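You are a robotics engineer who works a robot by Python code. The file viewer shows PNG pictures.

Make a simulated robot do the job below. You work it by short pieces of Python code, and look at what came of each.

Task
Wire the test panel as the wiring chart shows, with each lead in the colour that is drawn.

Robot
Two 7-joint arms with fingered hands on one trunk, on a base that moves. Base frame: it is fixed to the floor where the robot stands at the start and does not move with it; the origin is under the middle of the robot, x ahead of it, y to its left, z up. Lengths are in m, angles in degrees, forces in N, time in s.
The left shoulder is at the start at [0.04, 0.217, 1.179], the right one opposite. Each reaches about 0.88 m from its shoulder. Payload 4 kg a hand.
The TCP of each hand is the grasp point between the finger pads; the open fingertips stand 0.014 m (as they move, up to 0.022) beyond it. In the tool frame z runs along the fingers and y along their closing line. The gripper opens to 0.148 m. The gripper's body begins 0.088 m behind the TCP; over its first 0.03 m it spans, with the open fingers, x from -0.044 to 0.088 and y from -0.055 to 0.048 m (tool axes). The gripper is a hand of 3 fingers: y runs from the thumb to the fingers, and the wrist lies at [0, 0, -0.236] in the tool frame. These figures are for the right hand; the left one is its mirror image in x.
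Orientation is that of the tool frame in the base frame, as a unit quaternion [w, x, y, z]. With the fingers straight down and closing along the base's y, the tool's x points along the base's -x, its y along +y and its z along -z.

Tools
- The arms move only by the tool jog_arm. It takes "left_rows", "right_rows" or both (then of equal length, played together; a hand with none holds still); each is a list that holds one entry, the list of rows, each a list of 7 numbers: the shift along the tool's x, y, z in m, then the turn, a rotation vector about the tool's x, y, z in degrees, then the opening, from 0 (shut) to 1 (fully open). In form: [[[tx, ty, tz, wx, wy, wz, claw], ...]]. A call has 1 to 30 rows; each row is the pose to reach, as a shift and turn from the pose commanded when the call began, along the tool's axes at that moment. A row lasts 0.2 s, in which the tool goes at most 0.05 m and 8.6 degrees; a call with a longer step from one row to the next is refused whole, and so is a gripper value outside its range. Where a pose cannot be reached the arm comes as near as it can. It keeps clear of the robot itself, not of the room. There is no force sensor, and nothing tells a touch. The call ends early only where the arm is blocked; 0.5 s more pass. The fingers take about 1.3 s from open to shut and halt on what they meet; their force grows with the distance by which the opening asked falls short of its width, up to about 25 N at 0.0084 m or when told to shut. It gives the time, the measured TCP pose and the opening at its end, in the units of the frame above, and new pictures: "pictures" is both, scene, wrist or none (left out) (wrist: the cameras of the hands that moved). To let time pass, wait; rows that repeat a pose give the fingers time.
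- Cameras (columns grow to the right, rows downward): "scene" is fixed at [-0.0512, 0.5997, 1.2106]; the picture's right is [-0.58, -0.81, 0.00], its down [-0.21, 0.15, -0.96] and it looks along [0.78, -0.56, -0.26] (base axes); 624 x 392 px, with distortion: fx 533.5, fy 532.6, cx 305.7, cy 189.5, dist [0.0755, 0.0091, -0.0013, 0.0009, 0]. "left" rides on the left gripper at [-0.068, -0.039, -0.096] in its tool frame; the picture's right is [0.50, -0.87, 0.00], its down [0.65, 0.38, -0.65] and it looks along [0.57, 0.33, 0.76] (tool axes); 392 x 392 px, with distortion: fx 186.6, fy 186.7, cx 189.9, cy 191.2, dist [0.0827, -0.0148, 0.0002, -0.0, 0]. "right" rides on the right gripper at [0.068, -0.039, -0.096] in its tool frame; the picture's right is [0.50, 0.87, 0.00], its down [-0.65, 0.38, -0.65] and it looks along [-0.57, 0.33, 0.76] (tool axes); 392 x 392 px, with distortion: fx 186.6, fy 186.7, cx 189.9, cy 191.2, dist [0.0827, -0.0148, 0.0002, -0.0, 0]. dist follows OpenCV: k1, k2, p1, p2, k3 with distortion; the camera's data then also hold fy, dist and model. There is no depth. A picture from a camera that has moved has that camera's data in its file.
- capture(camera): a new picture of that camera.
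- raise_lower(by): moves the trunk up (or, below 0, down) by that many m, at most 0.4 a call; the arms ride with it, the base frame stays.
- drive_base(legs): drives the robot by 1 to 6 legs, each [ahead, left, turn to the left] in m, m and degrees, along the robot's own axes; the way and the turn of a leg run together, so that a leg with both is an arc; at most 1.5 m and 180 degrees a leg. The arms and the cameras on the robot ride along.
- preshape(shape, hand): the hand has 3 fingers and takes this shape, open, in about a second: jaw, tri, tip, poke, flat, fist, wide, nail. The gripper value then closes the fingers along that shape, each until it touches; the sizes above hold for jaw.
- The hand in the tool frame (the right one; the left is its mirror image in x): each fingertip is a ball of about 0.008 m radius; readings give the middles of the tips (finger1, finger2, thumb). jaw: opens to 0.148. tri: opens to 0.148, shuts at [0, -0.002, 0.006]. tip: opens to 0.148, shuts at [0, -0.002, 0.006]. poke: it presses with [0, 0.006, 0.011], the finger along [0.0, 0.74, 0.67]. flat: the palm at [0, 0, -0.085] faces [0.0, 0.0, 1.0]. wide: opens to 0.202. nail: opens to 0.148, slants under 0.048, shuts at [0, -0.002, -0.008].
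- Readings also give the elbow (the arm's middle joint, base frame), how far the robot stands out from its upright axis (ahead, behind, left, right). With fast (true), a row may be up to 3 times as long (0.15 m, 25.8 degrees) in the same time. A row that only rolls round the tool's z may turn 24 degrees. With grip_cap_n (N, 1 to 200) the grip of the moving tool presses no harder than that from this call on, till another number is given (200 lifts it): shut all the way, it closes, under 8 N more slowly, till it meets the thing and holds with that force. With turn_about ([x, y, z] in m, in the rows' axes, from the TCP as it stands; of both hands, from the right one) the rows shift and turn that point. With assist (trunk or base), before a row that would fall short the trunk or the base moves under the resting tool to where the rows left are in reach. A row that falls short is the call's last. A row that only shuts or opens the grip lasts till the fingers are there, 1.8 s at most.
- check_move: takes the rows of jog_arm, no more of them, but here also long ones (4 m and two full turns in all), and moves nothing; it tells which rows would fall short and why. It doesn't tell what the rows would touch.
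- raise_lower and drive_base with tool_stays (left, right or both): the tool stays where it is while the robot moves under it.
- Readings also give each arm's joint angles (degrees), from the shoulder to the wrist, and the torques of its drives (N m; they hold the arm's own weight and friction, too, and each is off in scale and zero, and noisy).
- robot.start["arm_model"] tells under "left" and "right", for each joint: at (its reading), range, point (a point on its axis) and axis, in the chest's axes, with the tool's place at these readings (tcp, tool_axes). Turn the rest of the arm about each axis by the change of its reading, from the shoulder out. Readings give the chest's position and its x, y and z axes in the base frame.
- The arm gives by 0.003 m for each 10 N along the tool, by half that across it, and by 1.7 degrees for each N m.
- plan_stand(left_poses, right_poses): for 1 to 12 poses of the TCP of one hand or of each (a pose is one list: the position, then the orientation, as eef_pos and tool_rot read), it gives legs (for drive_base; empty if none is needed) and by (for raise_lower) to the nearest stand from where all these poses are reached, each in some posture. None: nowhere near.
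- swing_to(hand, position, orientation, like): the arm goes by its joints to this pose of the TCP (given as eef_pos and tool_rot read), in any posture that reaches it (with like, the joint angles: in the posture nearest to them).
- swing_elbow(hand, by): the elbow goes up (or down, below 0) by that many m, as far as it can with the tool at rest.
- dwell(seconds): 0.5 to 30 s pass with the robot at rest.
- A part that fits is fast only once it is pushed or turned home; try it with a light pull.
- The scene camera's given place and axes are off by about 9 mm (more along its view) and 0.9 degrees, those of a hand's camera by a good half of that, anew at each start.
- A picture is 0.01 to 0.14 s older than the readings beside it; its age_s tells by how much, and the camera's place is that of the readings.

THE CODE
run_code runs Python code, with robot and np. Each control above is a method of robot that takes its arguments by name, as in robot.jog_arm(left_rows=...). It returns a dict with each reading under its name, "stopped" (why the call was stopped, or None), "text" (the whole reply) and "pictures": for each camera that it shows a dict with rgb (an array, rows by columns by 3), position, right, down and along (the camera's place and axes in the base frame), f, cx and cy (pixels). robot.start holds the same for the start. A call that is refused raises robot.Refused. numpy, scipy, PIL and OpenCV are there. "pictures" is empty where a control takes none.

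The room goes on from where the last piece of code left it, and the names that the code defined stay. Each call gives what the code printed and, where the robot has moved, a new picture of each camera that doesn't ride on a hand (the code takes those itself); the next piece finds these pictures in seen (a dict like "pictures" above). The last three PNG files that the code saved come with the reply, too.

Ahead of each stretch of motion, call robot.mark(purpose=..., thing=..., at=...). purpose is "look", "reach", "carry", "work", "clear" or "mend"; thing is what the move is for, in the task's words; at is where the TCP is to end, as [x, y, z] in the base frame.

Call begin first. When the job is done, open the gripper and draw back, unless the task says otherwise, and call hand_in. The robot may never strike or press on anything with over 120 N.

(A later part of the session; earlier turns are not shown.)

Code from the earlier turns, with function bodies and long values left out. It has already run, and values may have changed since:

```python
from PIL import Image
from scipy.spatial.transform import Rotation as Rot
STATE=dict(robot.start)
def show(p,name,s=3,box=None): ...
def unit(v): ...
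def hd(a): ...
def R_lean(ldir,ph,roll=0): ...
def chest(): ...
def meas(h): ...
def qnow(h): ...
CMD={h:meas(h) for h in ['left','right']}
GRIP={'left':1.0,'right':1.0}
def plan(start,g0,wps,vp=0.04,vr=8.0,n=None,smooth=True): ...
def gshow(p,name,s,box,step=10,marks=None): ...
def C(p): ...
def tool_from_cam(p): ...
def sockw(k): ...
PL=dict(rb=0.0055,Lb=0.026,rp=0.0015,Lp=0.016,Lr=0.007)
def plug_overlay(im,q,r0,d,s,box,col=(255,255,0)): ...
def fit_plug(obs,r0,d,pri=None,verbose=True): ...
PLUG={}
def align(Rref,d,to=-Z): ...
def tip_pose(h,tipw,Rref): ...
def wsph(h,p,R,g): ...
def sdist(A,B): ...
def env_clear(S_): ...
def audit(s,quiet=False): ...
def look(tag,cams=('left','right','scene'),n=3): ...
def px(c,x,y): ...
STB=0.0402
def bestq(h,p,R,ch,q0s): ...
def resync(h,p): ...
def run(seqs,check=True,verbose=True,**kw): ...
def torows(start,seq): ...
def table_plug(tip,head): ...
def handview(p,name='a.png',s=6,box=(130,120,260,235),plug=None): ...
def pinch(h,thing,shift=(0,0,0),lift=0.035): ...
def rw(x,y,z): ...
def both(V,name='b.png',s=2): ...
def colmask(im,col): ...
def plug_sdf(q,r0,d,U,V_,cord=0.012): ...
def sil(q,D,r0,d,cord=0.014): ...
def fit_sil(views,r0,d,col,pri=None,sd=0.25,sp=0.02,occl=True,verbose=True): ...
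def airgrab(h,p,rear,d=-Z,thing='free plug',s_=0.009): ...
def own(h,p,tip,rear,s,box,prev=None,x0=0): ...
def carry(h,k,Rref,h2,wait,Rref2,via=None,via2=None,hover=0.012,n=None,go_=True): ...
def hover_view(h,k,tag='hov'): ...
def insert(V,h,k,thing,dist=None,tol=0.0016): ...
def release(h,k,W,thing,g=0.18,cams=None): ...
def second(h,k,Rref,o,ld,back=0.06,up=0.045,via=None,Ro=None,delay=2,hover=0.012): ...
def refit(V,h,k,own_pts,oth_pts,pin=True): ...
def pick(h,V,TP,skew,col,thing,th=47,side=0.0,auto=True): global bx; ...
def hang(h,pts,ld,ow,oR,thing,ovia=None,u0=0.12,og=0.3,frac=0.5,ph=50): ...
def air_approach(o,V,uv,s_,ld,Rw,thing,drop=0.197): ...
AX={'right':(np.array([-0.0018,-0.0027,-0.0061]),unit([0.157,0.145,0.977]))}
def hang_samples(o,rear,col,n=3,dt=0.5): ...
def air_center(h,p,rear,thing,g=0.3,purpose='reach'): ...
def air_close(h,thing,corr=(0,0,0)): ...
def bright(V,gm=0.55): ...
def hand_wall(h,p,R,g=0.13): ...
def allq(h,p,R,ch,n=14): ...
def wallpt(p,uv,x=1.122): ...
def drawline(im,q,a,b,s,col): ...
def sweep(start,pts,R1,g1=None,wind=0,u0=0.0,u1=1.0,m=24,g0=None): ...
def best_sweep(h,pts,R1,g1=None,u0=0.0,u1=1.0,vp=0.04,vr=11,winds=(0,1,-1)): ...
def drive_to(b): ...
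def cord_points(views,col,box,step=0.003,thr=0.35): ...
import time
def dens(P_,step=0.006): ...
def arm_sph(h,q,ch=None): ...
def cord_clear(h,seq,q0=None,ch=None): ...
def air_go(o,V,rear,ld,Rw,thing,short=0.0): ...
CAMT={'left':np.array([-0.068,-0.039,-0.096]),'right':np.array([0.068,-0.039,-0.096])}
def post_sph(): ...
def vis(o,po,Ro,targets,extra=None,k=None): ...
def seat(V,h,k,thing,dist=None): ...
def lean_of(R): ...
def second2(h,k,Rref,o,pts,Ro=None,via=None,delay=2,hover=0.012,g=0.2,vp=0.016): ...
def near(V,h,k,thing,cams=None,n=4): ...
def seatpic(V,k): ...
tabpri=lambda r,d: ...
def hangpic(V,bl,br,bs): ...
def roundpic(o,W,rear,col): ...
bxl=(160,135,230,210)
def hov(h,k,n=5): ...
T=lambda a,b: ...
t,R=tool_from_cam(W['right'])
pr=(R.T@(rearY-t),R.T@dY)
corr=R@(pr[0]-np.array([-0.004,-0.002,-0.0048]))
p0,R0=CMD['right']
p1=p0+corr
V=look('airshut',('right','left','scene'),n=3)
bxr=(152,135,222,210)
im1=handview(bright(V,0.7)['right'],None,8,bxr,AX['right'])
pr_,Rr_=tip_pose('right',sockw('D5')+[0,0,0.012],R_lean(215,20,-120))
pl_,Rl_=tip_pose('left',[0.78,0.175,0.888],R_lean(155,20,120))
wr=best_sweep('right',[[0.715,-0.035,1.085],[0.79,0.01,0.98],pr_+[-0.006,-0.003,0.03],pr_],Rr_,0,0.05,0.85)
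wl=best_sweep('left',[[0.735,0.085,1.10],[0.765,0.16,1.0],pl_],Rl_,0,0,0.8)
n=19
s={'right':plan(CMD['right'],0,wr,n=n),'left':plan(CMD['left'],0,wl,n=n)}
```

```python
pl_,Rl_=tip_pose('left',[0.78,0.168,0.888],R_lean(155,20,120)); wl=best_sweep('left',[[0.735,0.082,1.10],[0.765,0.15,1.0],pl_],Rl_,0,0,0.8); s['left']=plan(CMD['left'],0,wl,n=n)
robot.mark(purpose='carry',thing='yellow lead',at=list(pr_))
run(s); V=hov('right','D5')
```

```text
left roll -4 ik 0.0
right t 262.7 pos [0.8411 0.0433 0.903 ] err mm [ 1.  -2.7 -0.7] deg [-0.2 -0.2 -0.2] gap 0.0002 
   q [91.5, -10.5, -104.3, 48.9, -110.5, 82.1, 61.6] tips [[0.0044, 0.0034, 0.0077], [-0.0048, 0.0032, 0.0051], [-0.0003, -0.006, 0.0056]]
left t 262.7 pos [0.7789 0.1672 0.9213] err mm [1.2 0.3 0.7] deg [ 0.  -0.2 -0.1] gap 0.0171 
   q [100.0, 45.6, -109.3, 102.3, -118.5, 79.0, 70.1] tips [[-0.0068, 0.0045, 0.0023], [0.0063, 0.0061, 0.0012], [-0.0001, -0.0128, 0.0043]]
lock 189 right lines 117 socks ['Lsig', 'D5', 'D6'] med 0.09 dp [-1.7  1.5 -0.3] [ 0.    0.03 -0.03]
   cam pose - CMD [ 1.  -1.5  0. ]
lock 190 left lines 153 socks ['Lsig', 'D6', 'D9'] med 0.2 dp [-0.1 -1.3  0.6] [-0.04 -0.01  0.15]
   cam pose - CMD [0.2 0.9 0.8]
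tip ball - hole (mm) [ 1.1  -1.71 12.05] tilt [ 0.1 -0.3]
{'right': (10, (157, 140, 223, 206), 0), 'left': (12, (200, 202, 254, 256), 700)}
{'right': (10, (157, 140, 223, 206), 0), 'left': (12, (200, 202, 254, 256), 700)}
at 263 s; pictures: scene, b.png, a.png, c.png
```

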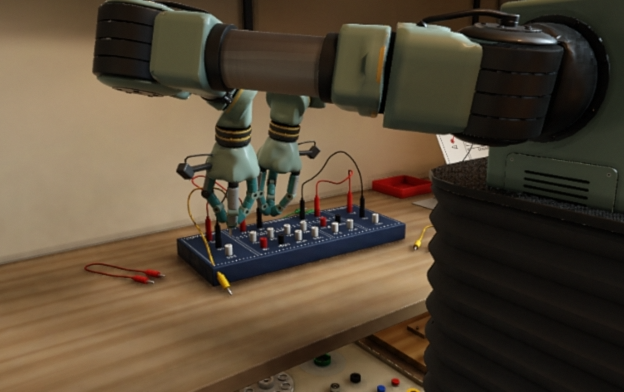

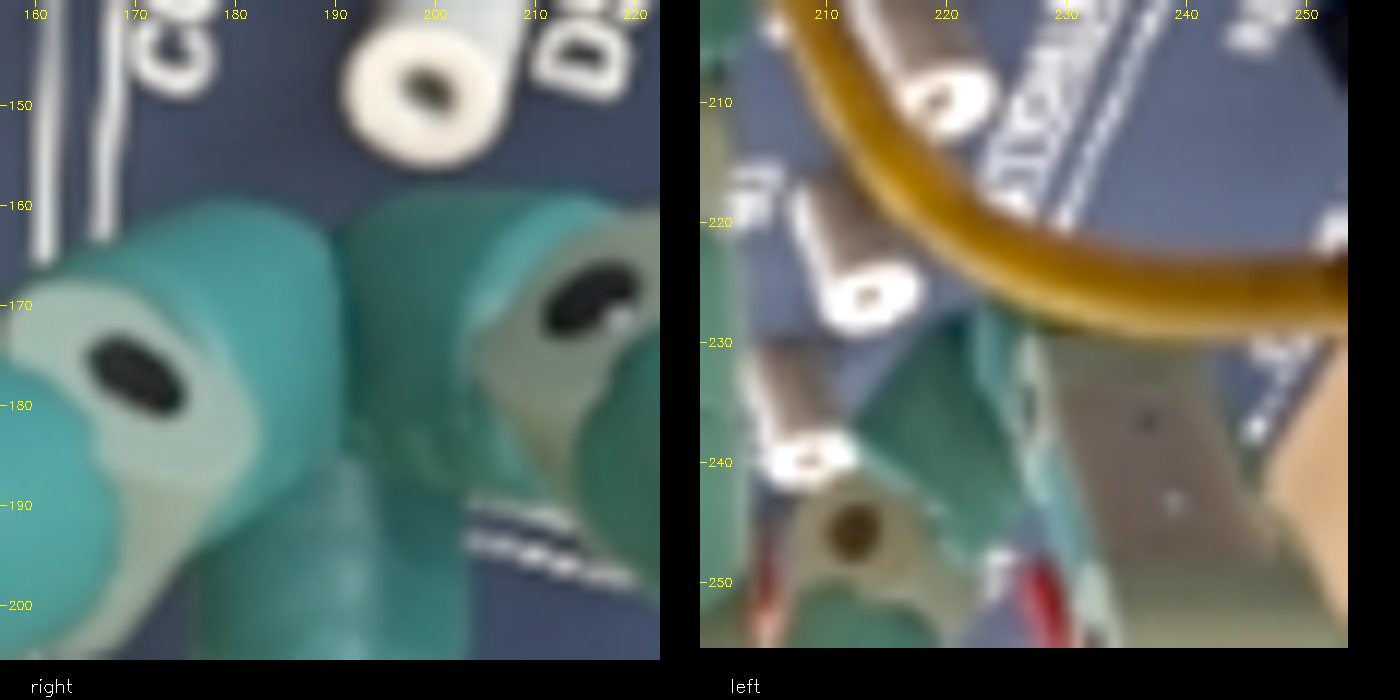

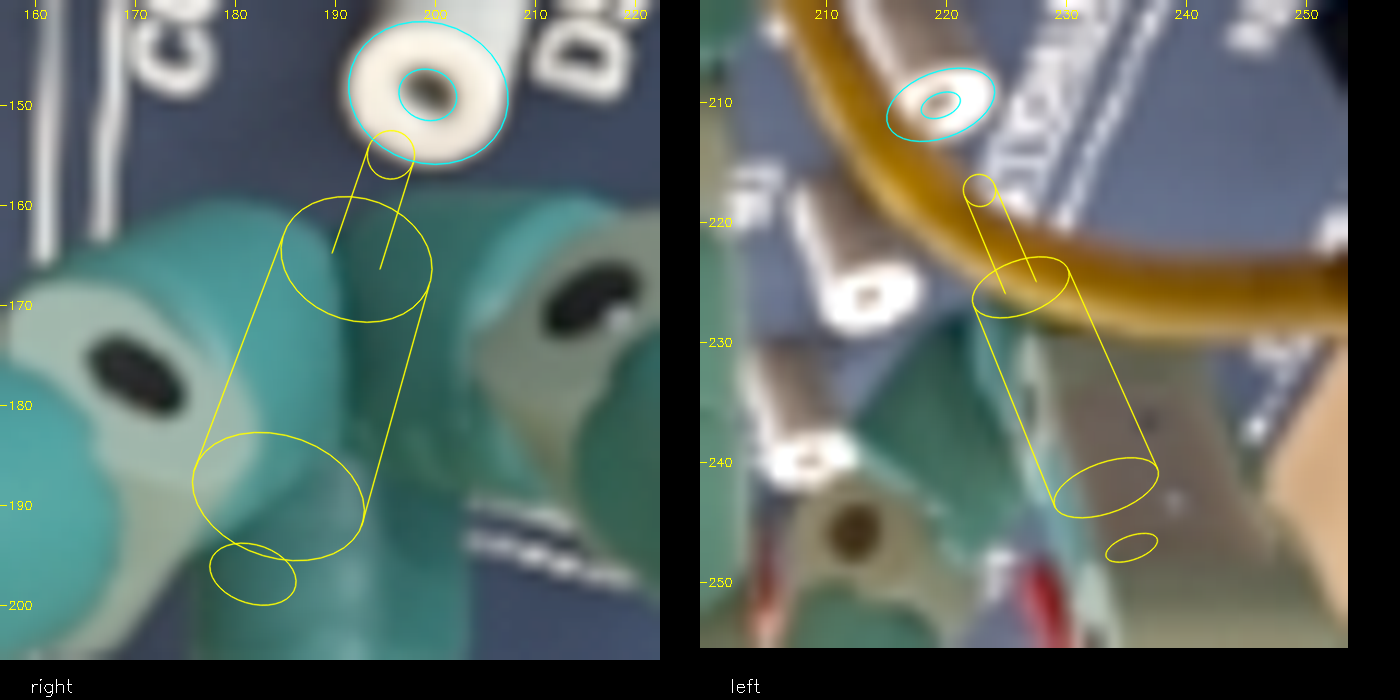

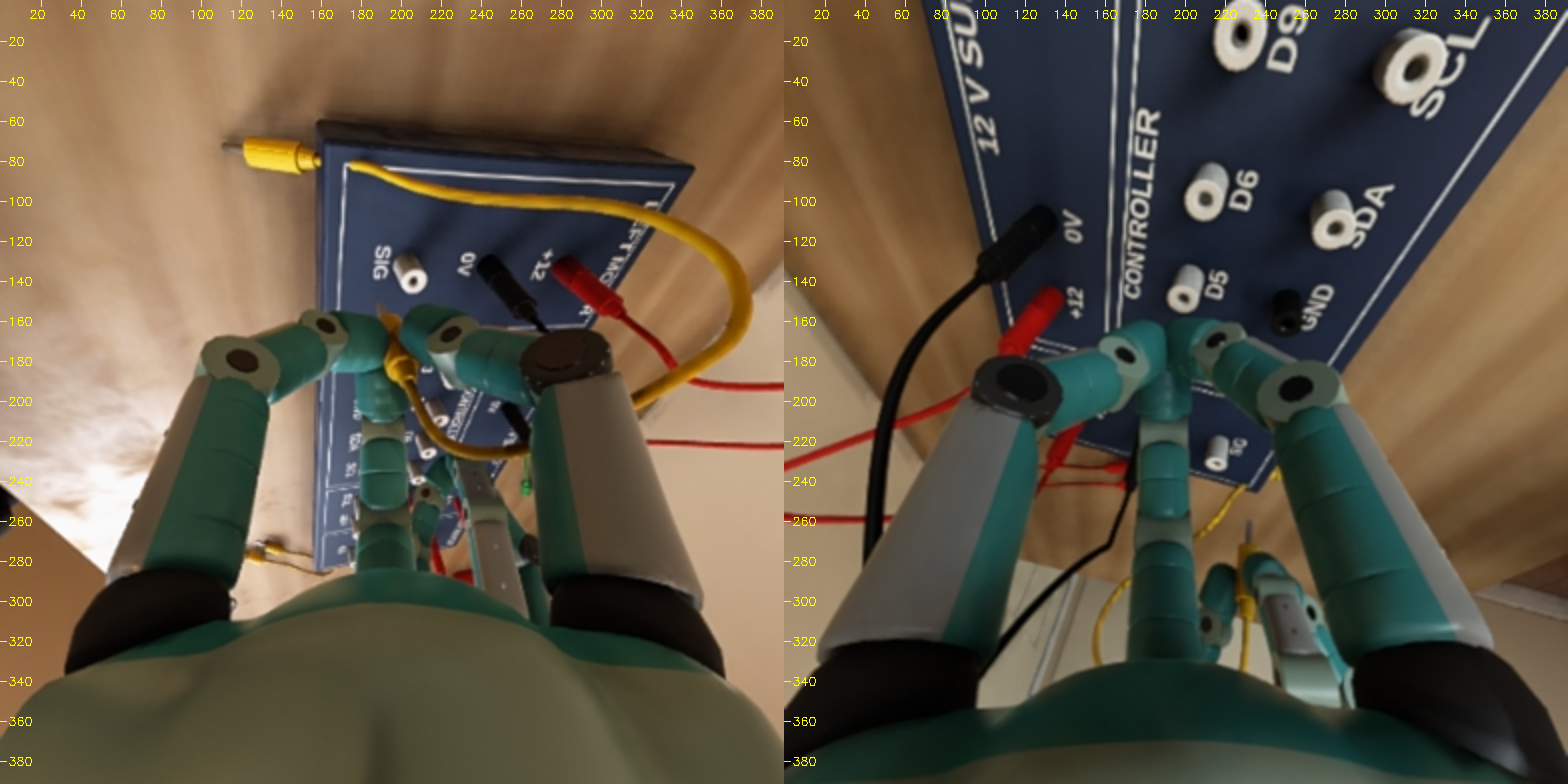

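```python
for c in ('left','right'): resync(c,V[c])
pH=np.array([0.695,0.135,1.14]); Rh=align(R_lean(105,20,120),PLUG['left'][1]); Rh=Rot.from_rotvec(np.radians(10)*hd(lean_of(Rh)+90)).as_matrix()@Rh
print(lean_of(Rh),np.degrees(np.arccos(-Rh[2,2])))
p0=CMD['left'][0]
a=plan(CMD['left'],0,best_sweep('left',[p0+[-0.01,0.005,0.09],[0.735,0.17,1.10],pH],Rh,0,0.2,1.0),vp=0.02)
Rw=R_lean(238,38,-120); p1=CMD['right'][0]
b=plan(CMD['right'],0,best_sweep('right',[p1+[-0.02,-0.015,0.035],[0.74,-0.01,0.965],[0.685,0.01,0.975]],Rw,0.3,0.15,1.0),n=len(a))
s={'left':a,'right':b}; audit(s)
for h in s: cord_clear(h,s[h])
```

```text
118.12782919637729 23.57119221701939
left roll 48 ik 0.0
right roll -20 ik 0.0
rows 15 hand-hand 0.046 at 0 tcp sep max 0.215
  left env (0.063, 'Lsig', 0) ik 0.0 [113.  55. -87. 108. -99.  99.  11.]
  right env (0.0371, 'D5', 0) ik 0.0 [  91.   21.  -94.  119. -138.   69.   90.]
left cords {'redL': (0.102, 0, 21), 'blkL': (0.058, 0, 21), 'redR': (0.251, 0, 6), 'blkR': (0.238, 0, 6)}
right cords {'redL': (0.058, 0, 21), 'blkL': (0.029, 0, 24), 'redR': (0.073, 6, 31), 'blkR': (0.069, 0, 31)}
at 263 s; pictures: none, as the robot has not moved
```

```python
robot.mark(purpose='mend',thing='yellow lead',at=list(pH))
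run(s); time.sleep(3.3)
V=look('hang7',('left','right','scene'),n=1); both(V); show(V['scene'],'s.png',4,(120,0,400,300))
```

```text
left t 267.0 pos [0.6965 0.1329 1.1402] err mm [ 1.5 -2.1  0.2] deg [ 0.3  0.5 -0.1] gap 0.0171 
   q [121.5, 54.6, -98.9, 108.8, -91.8, 91.9, 12.0] tips [[-0.0068, 0.0045, 0.0023], [0.0063, 0.0061, 0.0012], [0.0001, -0.0137, 0.0043]]
right t 267.0 pos [0.6845 0.0084 0.9753] err mm [-0.5 -1.6  0.3] deg [ 0.1 -0.3 -0.1] gap 0.0454 
   q [93.2, 20.5, -97.0, 120.0, -138.2, 66.5, 93.8] tips [[0.0262, 0.0154, 0.0059], [-0.0261, 0.015, 0.0067], [0.0001, -0.0304, 0.0066]]
lock 191 left lines 184 socks ['D5', 'D6', 'D9', '5V', 'GND', 'SDA', 'SCL', 'gG', 'gSCL'] med 0.11 dp [-0.3  0.6  0.6] [-0.05  0.01 -0.02]
   cam pose - CMD [ 0.6 -0.6  0.2]
lock 192 right lines 117 socks ['Lsig', 'D3'] med 0.1 dp [-1.3 -0.1 -0.1] [-0.03  0.02  0.04]
   cam pose - CMD [-1.2 -1.7  0.3]
at 270 s; pictures: scene, b.png, s.png
```

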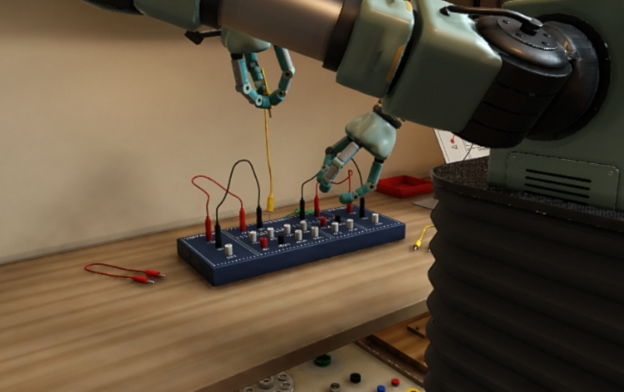

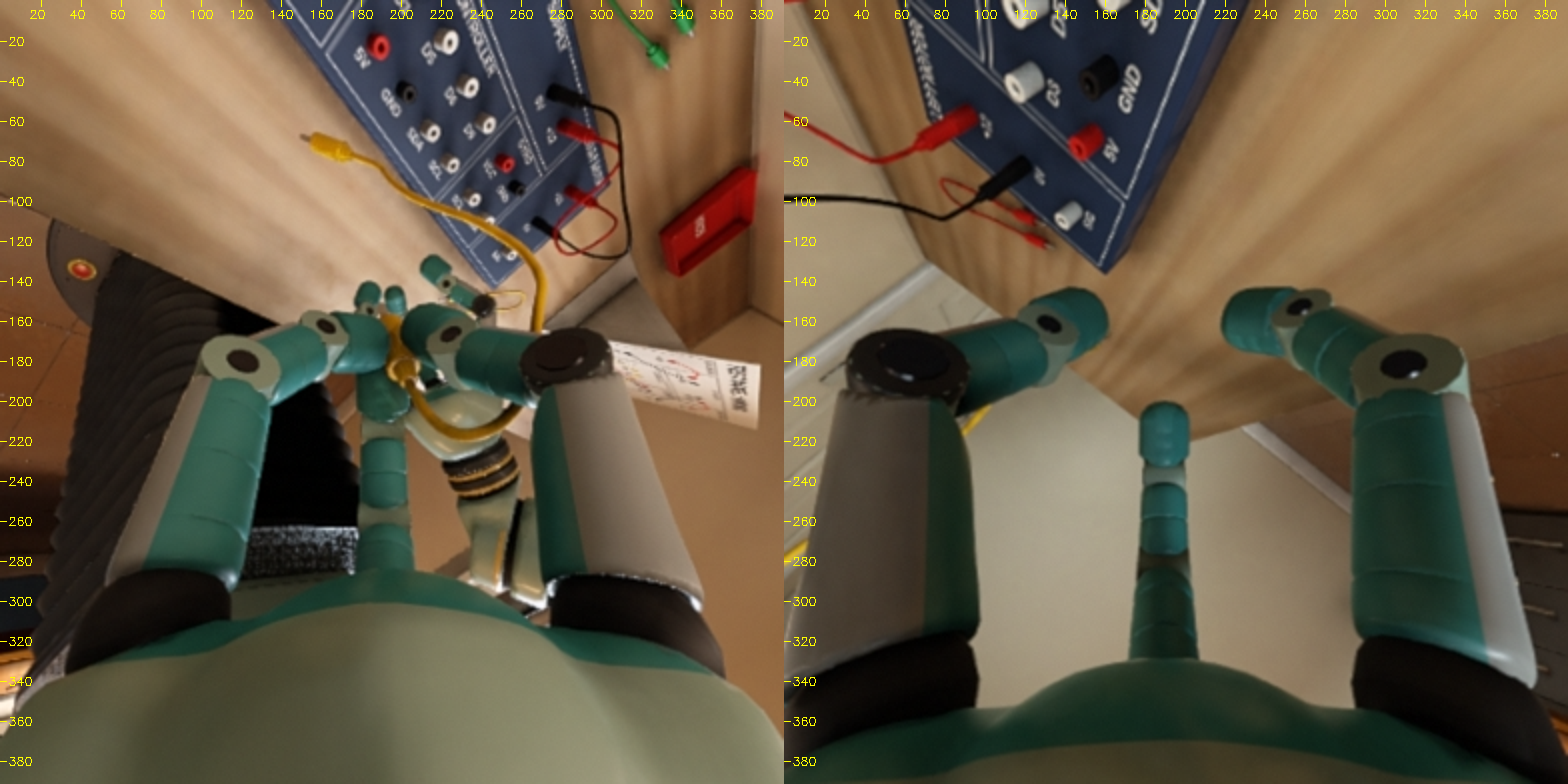

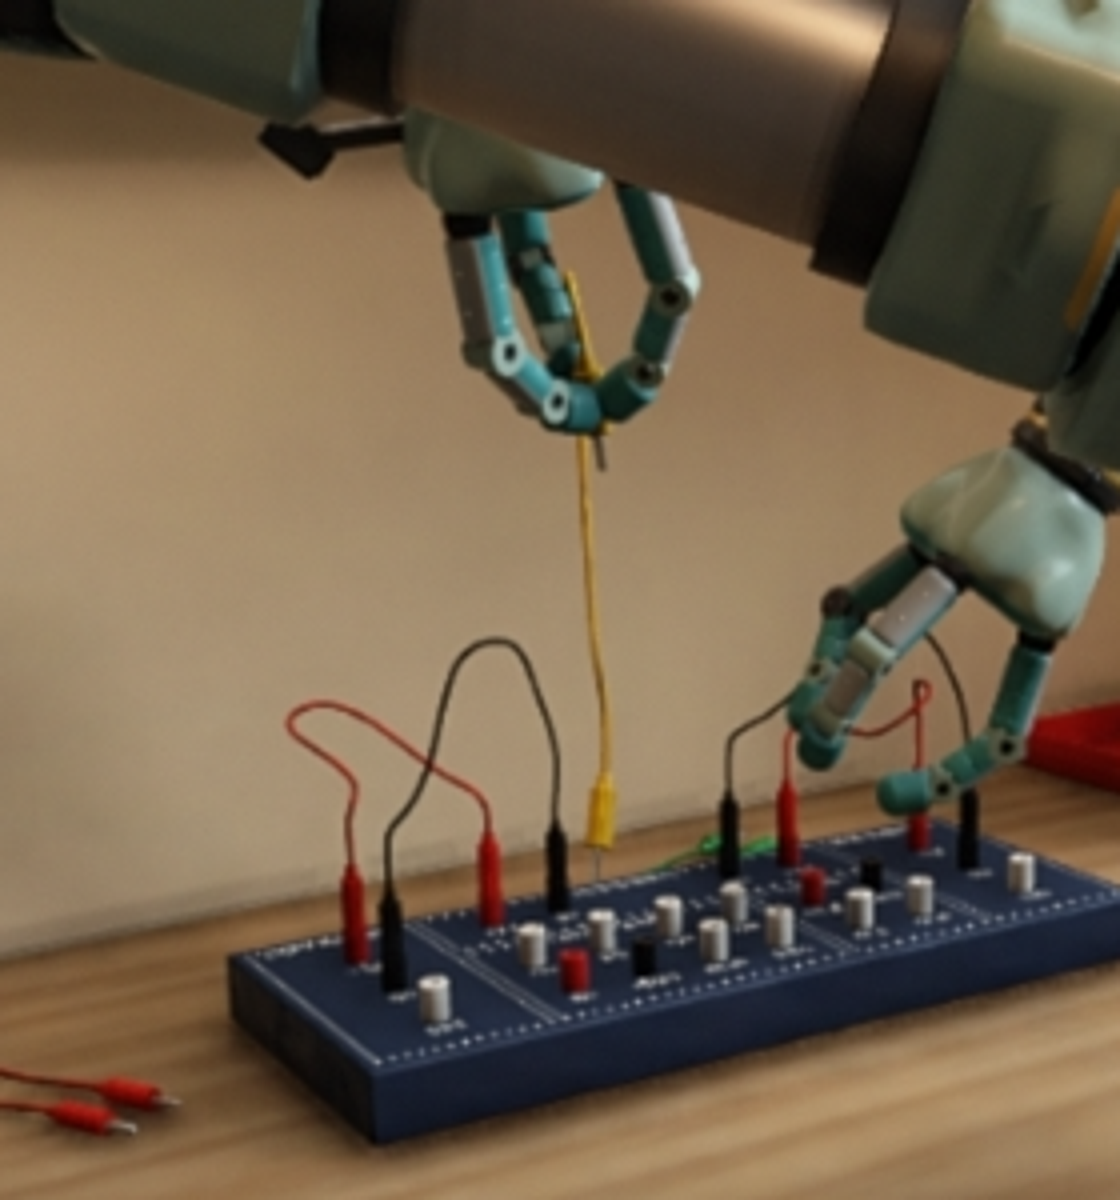

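```python
V1=V; V=look('hang7',('left','right','scene'),n=1)
Image.fromarray(np.hstack([gshow(V['left'],None,12,(140,50,190,100)),gshow(V['scene'],None,12,(245,180,295,230)),gshow(V1['left'],None,12,(140,50,190,100))])).save('a.png')
```

```text
lock 194 left lines 186 socks ['D5', 'D6', 'D9', '5V', 'GND', 'SDA', 'SCL', 'gG', 'gSCL'] med 0.1 dp [-0.3  0.6  0.6] [-0.05  0.01 -0.02]
   cam pose - CMD [ 0.6 -0.6  0.2]
lock 195 right lines 118 socks ['Lsig', 'D3'] med 0.09 dp [-1.3 -0.1 -0.1] [-0.03  0.02  0.04]
   cam pose - CMD [-1.2 -1.7  0.3]
at 270 s; pictures: a.png
```

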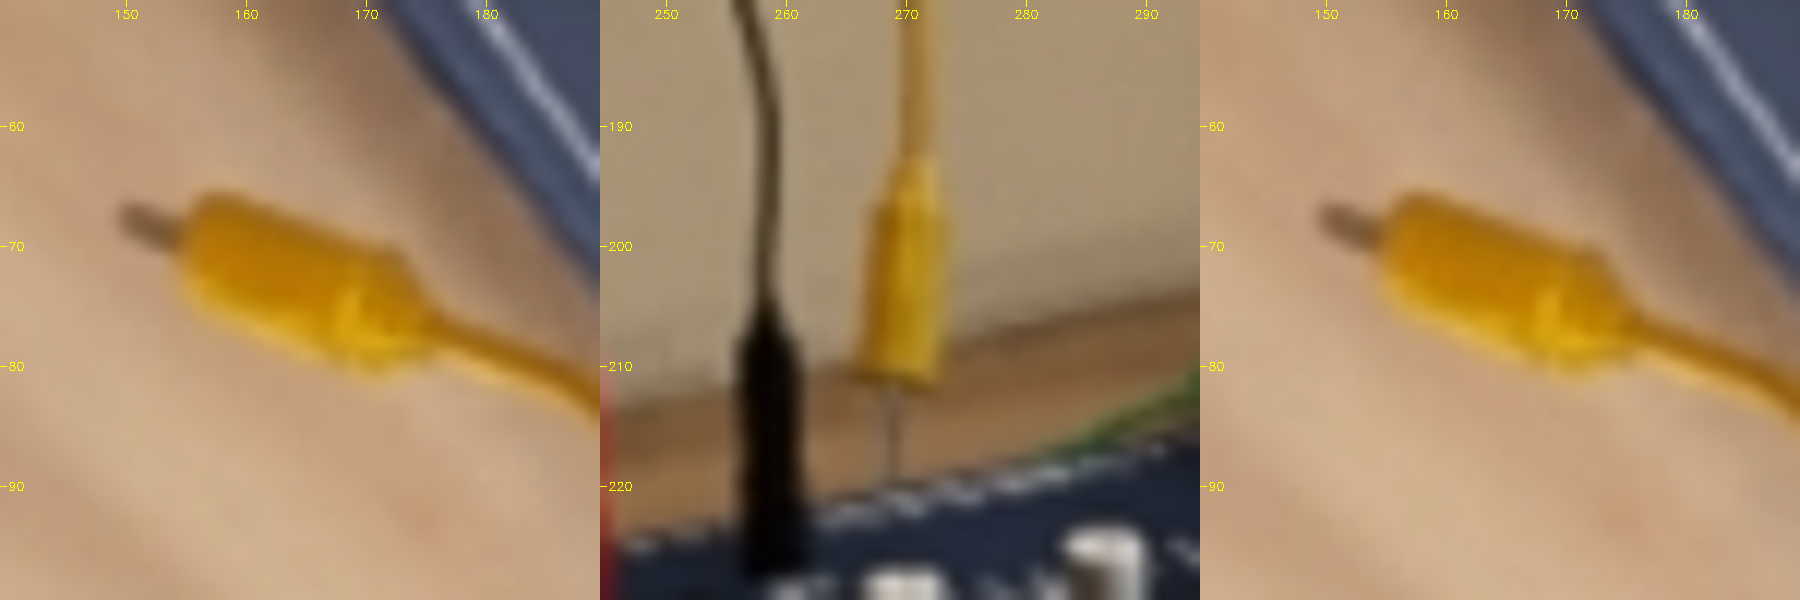

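```python
Cs=[C(V[c]) for c in ('left','right','scene')]
rr=T((171,75.7),(270.2,196.5)); tp=T((150.5,67.8),(268.7,219)); print(rr,tp,unit(tp[0]-rr[0]),rr[0]-meas('left')[0])
rear=rr[0]
W=air_go('right',V,rear,238,Rw,'free yellow plug'); robot.mark(purpose='mend',thing='free yellow plug',at=list(CMD['right'][0]))
corr=roundpic('right',W,rear,'yellow')
```

```text
(array([0.7297, 0.1119, 0.9608]), [array([0.1, 0.2]), array([-0.1,  0.1])]) (array([0.717 , 0.1245, 0.9242]), [array([0.3, 0.6]), array([-0.4,  0.1])]) [-0.3102  0.3094 -0.8989] [ 0.0332 -0.021  -0.1794]
rows 8 hand-hand 0.064 at 7 tcp sep max 0.205
  right env (0.0933, 'panel', 7) ik 0.0 [  88.    5.  -95.   97. -135.   65.   86.]
lock 197 right lines 92 socks ['Lsig'] med 0.18 dp [-1.6  0.5 -0.4] [-0.01  0.16 -0.  ]
   cam pose - CMD [-1.1  0.3  0.6]
(array([-0.0042, -0.0036, -0.0025]), array([0.5377, 0.2998, 0.7881]))
sil fit rear [-0.0147 -0.0033  0.012 ] d [0.401 0.617 0.678]
est [-0.0086 -0.006   0.004 ] corr [ 0.0055  0.0072 -0.003 ]
at 272 s; pictures: scene, a.png
```

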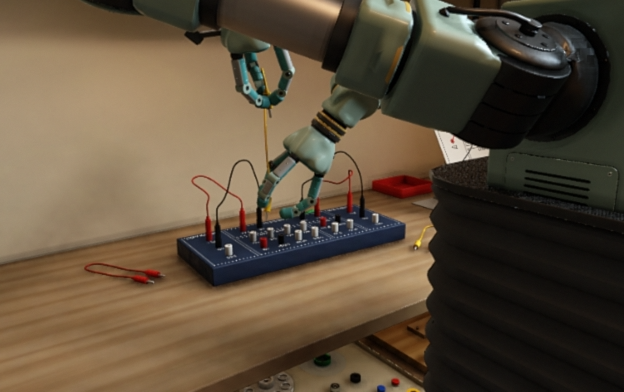

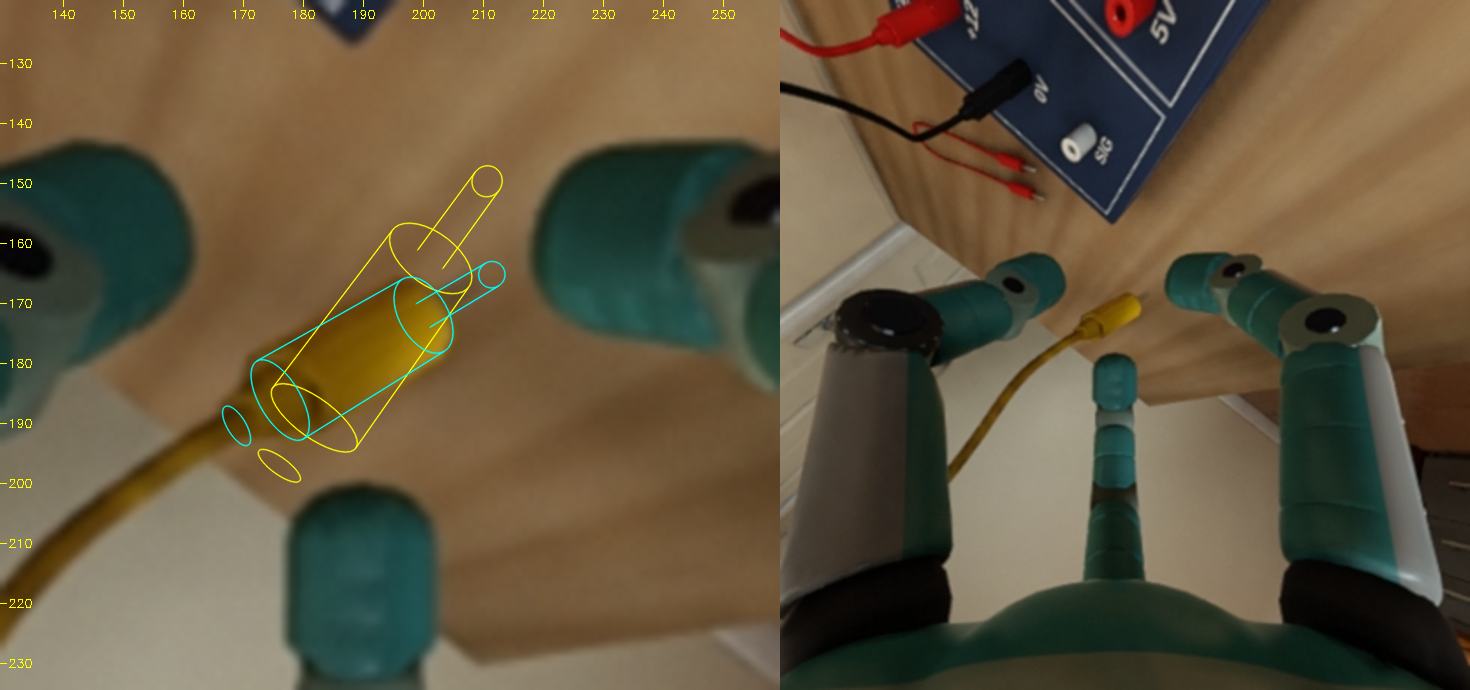

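```python
V=look('round',('right','left','scene'),n=2)
Image.fromarray(np.hstack([gshow(V['right'],None,10,(160,150,220,210)),gshow(V['left'],None,12,(140,50,190,100)),gshow(V['scene'],None,12,(245,180,295,230))])).save('a.png')
```

```text
lock 198 right lines 92 socks ['Lsig'] med 0.18 dp [-1.6  0.5 -0.4] [-0.01  0.16 -0.  ]
   cam pose - CMD [-1.1  0.3  0.6]
lock 199 left lines 140 socks ['D5', 'D6', 'D9', '5V', 'GND', 'gG', 'gSCL'] med 0.12 dp [-0.3  0.6  0.8] [-0.03  0.01 -0.03]
   cam pose - CMD [ 0.5 -0.6  0.3]
at 272 s; pictures: a.png
```

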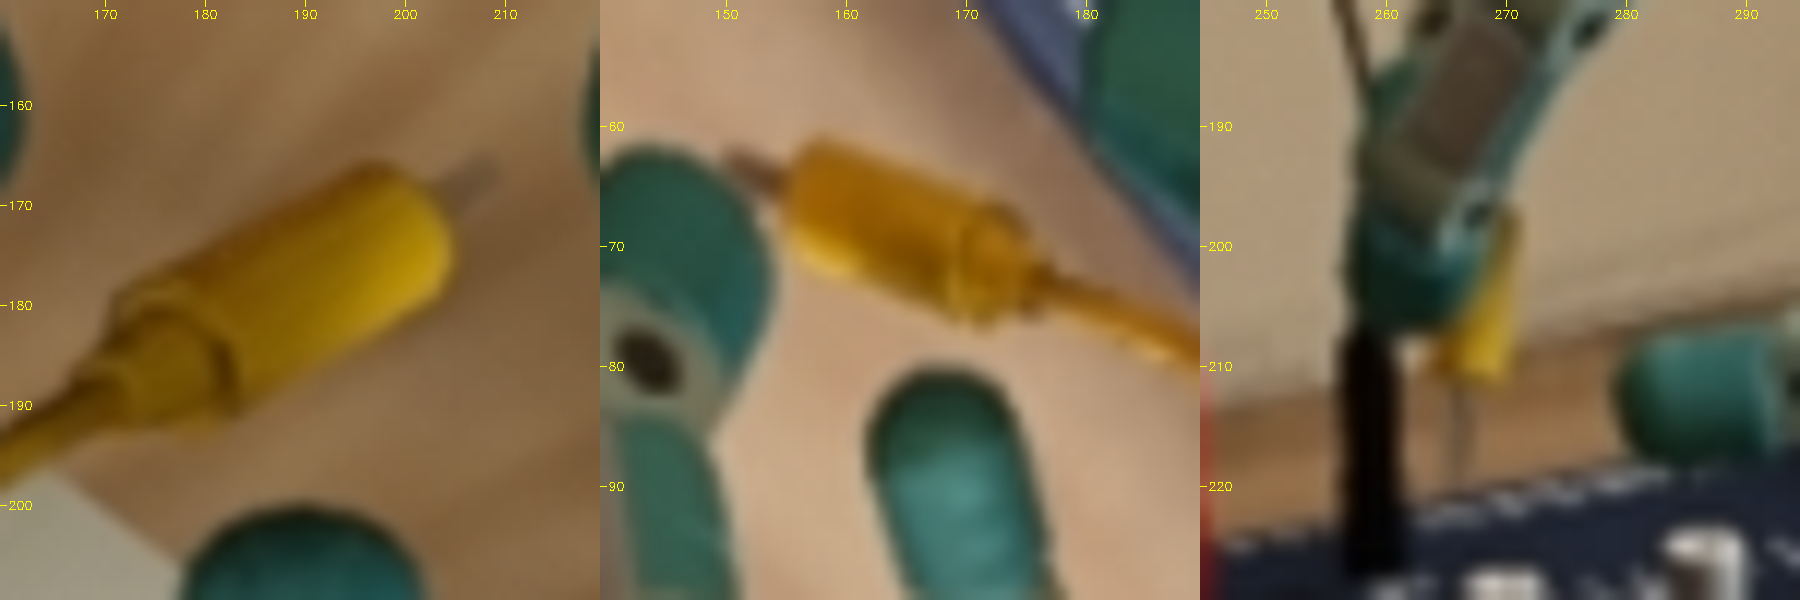

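```python
Cs=[C(V[c]) for c in ('right','left','scene')]
obs=[(Cs[0],STB,np.array((207.3,167)),0.4),(Cs[0],0,np.array((176.7,185.3)),0.4),(Cs[0],-0.007,np.array((169,189.5)),0.5),(Cs[1],STB,np.array((151,63.3)),0.5),(Cs[1],0,np.array((171.5,71.5)),0.5),(Cs[2],PL['Lb'],np.array((266.6,210.8)),0.7),(Cs[2],STB,np.array((265.8,218.5)),1.0)]
r0,d=fit_plug(obs,rear,unit([-0.31,0.31,-0.9]))
t,R=tool_from_cam(V['right']); print(R.T@(r0-t),R.T@d)
for ld,phi in [(238,38),(250,35),(255,42),(265,45),(245,30)]:
    R_=R_lean(ld,phi,-120); print(ld,phi,(R_.T@d).round(2),(R_.T@unit(meas('left')[0]+[0.02,-0.02,-0.03]-r0)).round(2))
```

```text
rear [734.  114.1 960.1] d [-0.297  0.339 -0.893] phi 153.2 tipball [722.1 127.7 924.2] sd 0.39 res [ 0.5  0.1 -0.9  0.3  1.  -0.1  0.1 -0.2  0.7 -0.2 -0.6  0.1 -0.5  0.3]
[-0.0054 -0.0072  0.0006] [0.178  0.5914 0.7865]
238 38 [0.17 0.6  0.78] [-0.53 -0.2  -0.82]
250 35 [0.09 0.51 0.86] [-0.51 -0.17 -0.84]
255 42 [0.17 0.53 0.83] [-0.61 -0.22 -0.76]
265 45 [0.19 0.49 0.85] [-0.66 -0.25 -0.71]
245 30 [0.04 0.5  0.86] [-0.44 -0.14 -0.89]
at 272 s; pictures: none, as the robot has not moved
```

```python
resync('right',V['right'])
dt_=unit([0.33,0.30,0.895]); R1=align(CMD['right'][1],dt_,d); p1=r0+0.009*d-R1@[0,0,0.0035]
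print(lean_of(R1)%360,np.degrees(np.arccos(-R1[2,2])),(R1.T@unit(meas('left')[0]+[0.02,-0.02,-0.03]-r0)).round(2))
s={'right':plan(CMD['right'],GRIP['right'],[(p1,R1,0.28)],vp=0.008,vr=6)}; audit(s); cord_clear('right',s['right'])
run(s,verbose=False); time.sleep(2)
W=look('round',('right','left'),n=1); t,R=tool_from_cam(W['right']); pr=(R.T@(r0-t),R.T@d); print(pr)
im=handview(W['right'],None,6,plug=pr); Image.fromarray(np.hstack([im,plug_overlay(gshow(W['left'],None,10,(130,40,199,109)),C(W['left']),r0,d,10,(130,40,199,109))])).save('a.png')
```

```text
267.6087930863543 39.70283116474856 [-0.62  0.14 -0.77]
rows 5 hand-hand 0.064 at 0 tcp sep max 0.19
  right env (0.0936, '5V', 4) ik 0.0 [  85.    6.  -90.   82. -101.   58.   61.]
right cords {'redL': (0.134, 4, 21), 'blkL': (0.081, 4, 24), 'redR': (0.122, 4, 31), 'blkR': (0.135, 4, 31)}
lock 201 right lines 57 socks ['Lsig'] med 0.1 dp [-0.7  0.6  1.1] [ 0.07 -0.    0.05]
   cam pose - CMD [0.9 0.2 0. ]
lock 202 left lines 133 socks ['D5', 'D6', 'D9', '5V', 'gG'] med 0.11 dp [-0.3  0.5  0.6] [-0.03  0.   -0.02]
   cam pose - CMD [ 0.6 -0.7  0.1]
(array([-0.0027, -0.0019, -0.0047]), array([0.3308, 0.3088, 0.8918]))
at 273 s; pictures: scene, a.png
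```

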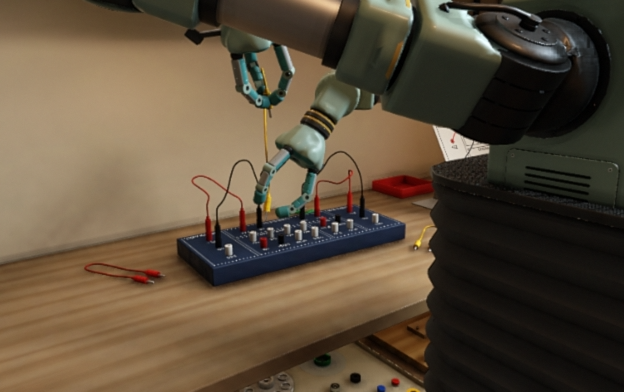

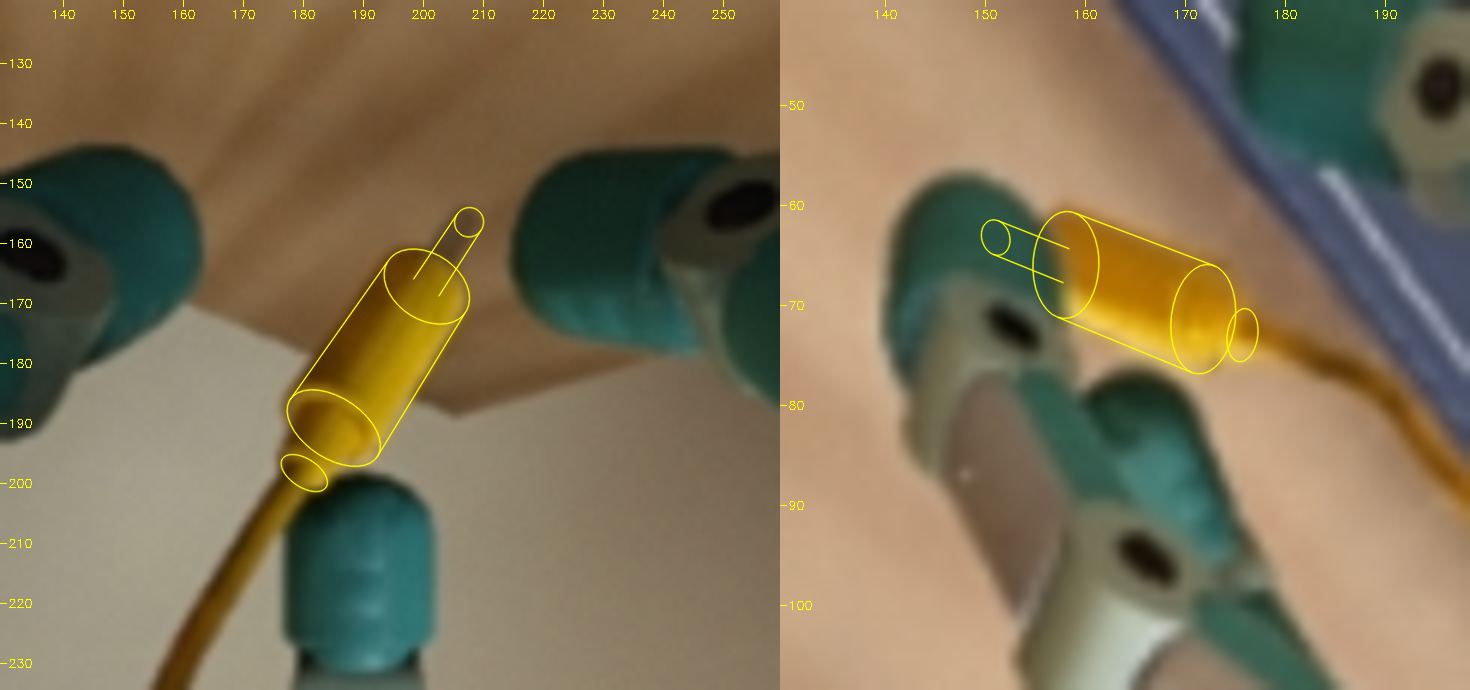

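```python
p0,R0=CMD['right']
run({'right':[(p0,R0,0.2),(p0,R0,0.14),(p0,R0,0.07),(p0,R0,0.0)]},verbose=False)
V=look('airshut',('right','left','scene'),n=3); print(STATE['right_fingertips'],STATE['right_finger_gap'],STATE['left_fingertips'])
im1=handview(bright(V,0.7)['right'],None,8,bxr,PLUG['right'])
Image.fromarray(np.hstack([im1,np.array(Image.fromarray(V['right']['rgb']).resize((600,600),Image.BICUBIC)),np.array(Image.fromarray(V['scene']['rgb']).crop((200,40,400,240)).resize((600,600),Image.BICUBIC))])).save('a.png')
handview(bright(V,0.7)['left'],'b.png',8,bxl,PLUG['left']);
```

```text
lock 203 right lines 57 socks ['Lsig'] med 0.1 dp [-0.7  0.6  1.2] [0.06 0.01 0.05]
   cam pose - CMD [0.7 0.4 0.3]
lock 204 left lines 132 socks ['D5', 'D6', 'D9', '5V', 'GND', 'gG'] med 0.12 dp [-0.3  0.5  0.7] [-0.03 -0.   -0.02]
   cam pose - CMD [ 0.5 -0.7  0.2]
[[0.0081, 0.005, 0.0026], [-0.0083, 0.0064, 0.002], [-0.0005, -0.0138, 0.0039]] 0.0189 [[-0.0068, 0.0045, 0.0023], [0.0063, 0.0061, 0.0012], [0.0001, -0.0137, 0.0043]]
at 275 s; pictures: scene, a.png, b.png
```

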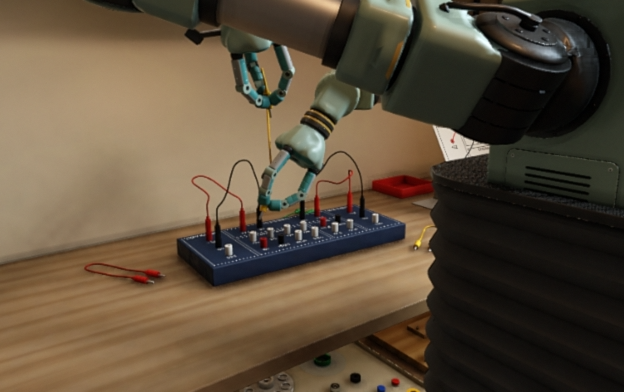

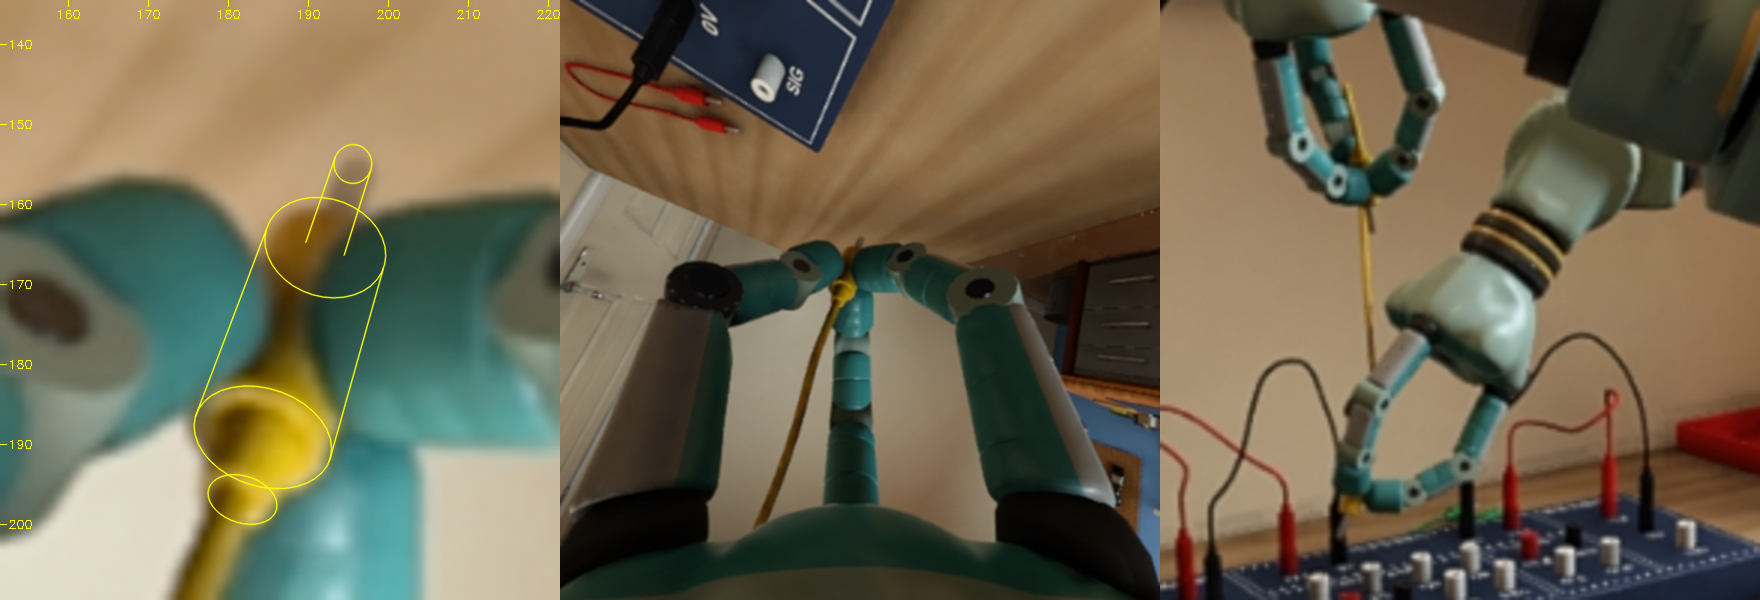

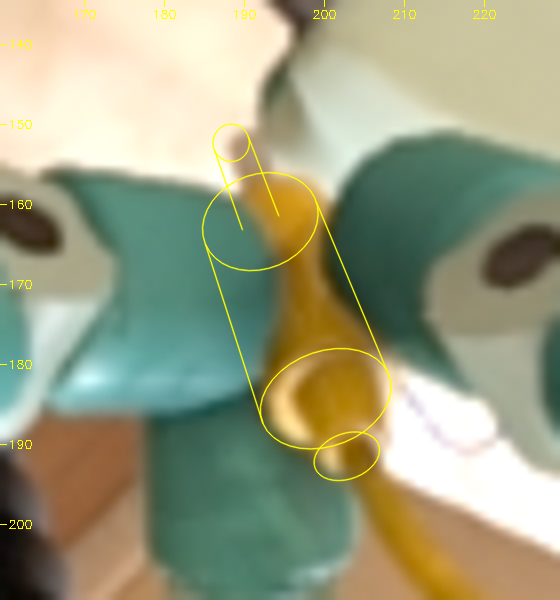

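```python
own('right',V['right'],(348,172),(262,432),8,bxr); own('left',V['left'],(245,152),(330,400),8,bxl)
for c in ('left','right'): resync(c,V[c])
for ldr in (235,245,255,265):
  pr_,Rr_=tip_pose('right',sockw('D5')+[0,0,0.012],R_lean(ldr,20,-120)); ex=wsph('right',pr_,Rr_,0.16)
  print('R',ldr,lean_of(Rr_)%360,env_clear(wsph('right',pr_-[0,0,0.028],Rr_,0.16)),bestq('right',pr_,Rr_,chest(),[qnow('right')]),(pr_+Rr_@CAMT['right']).round(3)); cord_clear('right',[(pr_-[0,0,0.028],Rr_,0.16)]*2,[88,-10,-100,45,-110,82,30])
pr_,Rr_=tip_pose('right',sockw('D5')+[0,0,0.012],R_lean(250,20,-120)); ex=wsph('right',pr_,Rr_,0.16)
for ldl in (120,130):
    for wt in ([0.80,0.19,0.888],[0.785,0.19,0.888],[0.815,0.2,0.895],[0.80,0.2,0.90]):
        pl_,Rl_=tip_pose('left',wt,R_lean(ldl,20,120)); print('  ',ldl,wt,vis('left',pl_,Rl_,[sockw('D5'),sockw('D5')+[0,0,0.014]],ex,'D5'),round(sdist(ex,wsph('left',pl_,Rl_,0)),3))
def gapdir(h,a,b):
    v=a[1].T@(b[0]-a[0]); v[0]*=(1 if h=='right' else -1)
    return round(float((np.degrees(np.arctan2(v[1],v[0]))-210+180)%360-180)),round(float(np.degrees(np.arccos(-v[2]/np.linalg.norm(v))))),round(float(np.linalg.norm(v)),3)
```

```text
rear [-1.7 -3.  -4.2] d [0.14  0.152 0.978] phi 11.9 tipball [ 4.   3.1 35.2] sd 0.97 res [-0.  -0.1 -0.2  0.2 -0.3  0.4 -0.6  0.2  0.1 -0.3  0.1  0.6]
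rear [ 2.1 -4.  -6.8] d [-0.132  0.155  0.979] phi 11.8 tipball [-3.2  2.2 32.6] sd 1.05 res [-0.  -0.1  0.2  0.1 -0.1  0.5  0.7 -0.1  0.1  0.2 -0.2  0.1]
R 235 218.2446123325435 {'tab': 0.0598, 'wall': 0.2208, 'D5': 0.0094} [  91.  -11. -106.   44. -104.   80.   37.] [ 0.858 -0.039  0.995]
right cords {'redL': (0.037, 0, 23), 'blkL': (0.016, 0, 24), 'redR': (0.074, 1, 31), 'blkR': (0.047, 0, 31)}
R 245 228.24461233254354 {'tab': 0.0598, 'wall': 0.2195, 'D5': 0.0094} [  91.  -11. -106.   43. -102.   80.   25.] [ 0.873 -0.034  0.995]
right cords {'redL': (0.032, 1, 23), 'blkL': (0.016, 0, 24), 'redR': (0.079, 1, 31), 'blkR': (0.045, 1, 31)}
R 255 238.24461233254354 {'tab': 0.0598, 'wall': 0.208, 'D6': 0.0089} [  90.  -11. -105.   41. -100.   81.   11.] [ 0.886 -0.028  0.995]
right cords {'redL': (0.028, 0, 23), 'blkL': (0.019, 0, 24), 'redR': (0.086, 1, 31), 'blkR': (0.048, 1, 31)}
R 265 248.24461233254357 {'tab': 0.0598, 'wall': 0.1957, 'D6': 0.008} [  90.  -12. -104.   37.  -98.   83.   -3.] [ 0.898 -0.019  0.995]
right cords {'redL': (0.026, 0, 23), 'blkL': (0.022, 1, 25), 'redR': (0.095, 1, 31), 'blkR': (0.055, 0, 31)}
   120 [0.8, 0.19, 0.888] [(-0.009, 21, 0.27), (-0.006, 23, 0.27)] 0.068
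   120 [0.785, 0.19, 0.888] [(-0.009, 24, 0.28), (-0.008, 25, 0.27)] 0.074
   120 [0.815, 0.2, 0.895] [(-0.004, 19, 0.29), (-0.003, 20, 0.28)] 0.074
   120 [0.8, 0.2, 0.9] [(-0.009, 21, 0.29), (-0.007, 22, 0.28)] 0.079
   130 [0.8, 0.19, 0.888] [(-0.0, 18, 0.28), (0.001, 20, 0.27)] 0.061
   130 [0.785, 0.19, 0.888] [(-0.005, 20, 0.28), (-0.003, 22, 0.27)] 0.067
   130 [0.815, 0.2, 0.895] [(0.004, 15, 0.29), (0.006, 17, 0.28)] 0.068
   130 [0.8, 0.2, 0.9] [(-0.0, 17, 0.29), (0.001, 19, 0.29)] 0.073
at 275 s; pictures: none, as the robot has not moved
```

```python
pr_,Rr_=tip_pose('right',sockw('D5')+[0,0,0.012],R_lean(252,20,-120)); pl_,Rl_=tip_pose('left',[0.815,0.205,0.895],R_lean(135,20,120))
wr=best_sweep('right',[[0.765,0.085,0.945],[0.825,0.048,0.935],pr_],Rr_,0,0.3,0.95)
wl=best_sweep('left',[[0.735,0.205,1.09],[0.785,0.245,1.0],pl_],Rl_,0,0,0.8)
n=18; s={'right':plan(CMD['right'],0,wr,n=n),'left':plan(CMD['left'],0,wl,n=n)}; audit(s)
for h in s: cord_clear(h,s[h])
print('right',[gapdir('right',a,b) for a,b in zip(s['right'][::2],s['left'][::2])]); print('left',[gapdir('left',b,a) for a,b in zip(s['right'][::2],s['left'][::2])])
```

```text
right roll -19 ik 0.0
left roll -28 ik 0.0
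rows 18 hand-hand 0.074 at 17 tcp sep max 0.198
  right env (0.0327, 'D5', 17) ik 0.0 [  90.  -11. -104.   41. -102.   81.   15.]
  left env (0.0515, 'L0', 17) ik 0.0 [  93.   46.  -99.   87. -116.   85.   31.]
right cords {'redL': (0.043, 17, 22), 'blkL': (0.013, 17, 24), 'redR': (0.078, 6, 31), 'blkR': (0.057, 17, 31)}
left cords {'redL': (0.081, 17, 21), 'blkL': (0.05, 17, 2), 'redR': (0.286, 17, 6), 'blkR': (0.262, 17, 6)}
right [(-47, 49, 0.188), (-47, 63, 0.188), (-45, 72, 0.193), (-41, 78, 0.195), (-38, 83, 0.196), (-34, 88, 0.198), (-31, 90, 0.195), (-29, 91, 0.184), (-27, 90, 0.168)]
left [(160, 169, 0.188), (7, 175, 0.188), (-14, 161, 0.193), (-21, 148, 0.195), (-27, 136, 0.196), (-31, 125, 0.198), (-36, 115, 0.195), (-37, 109, 0.184), (-37, 105, 0.168)]
at 275 s; pictures: none, as the robot has not moved
```

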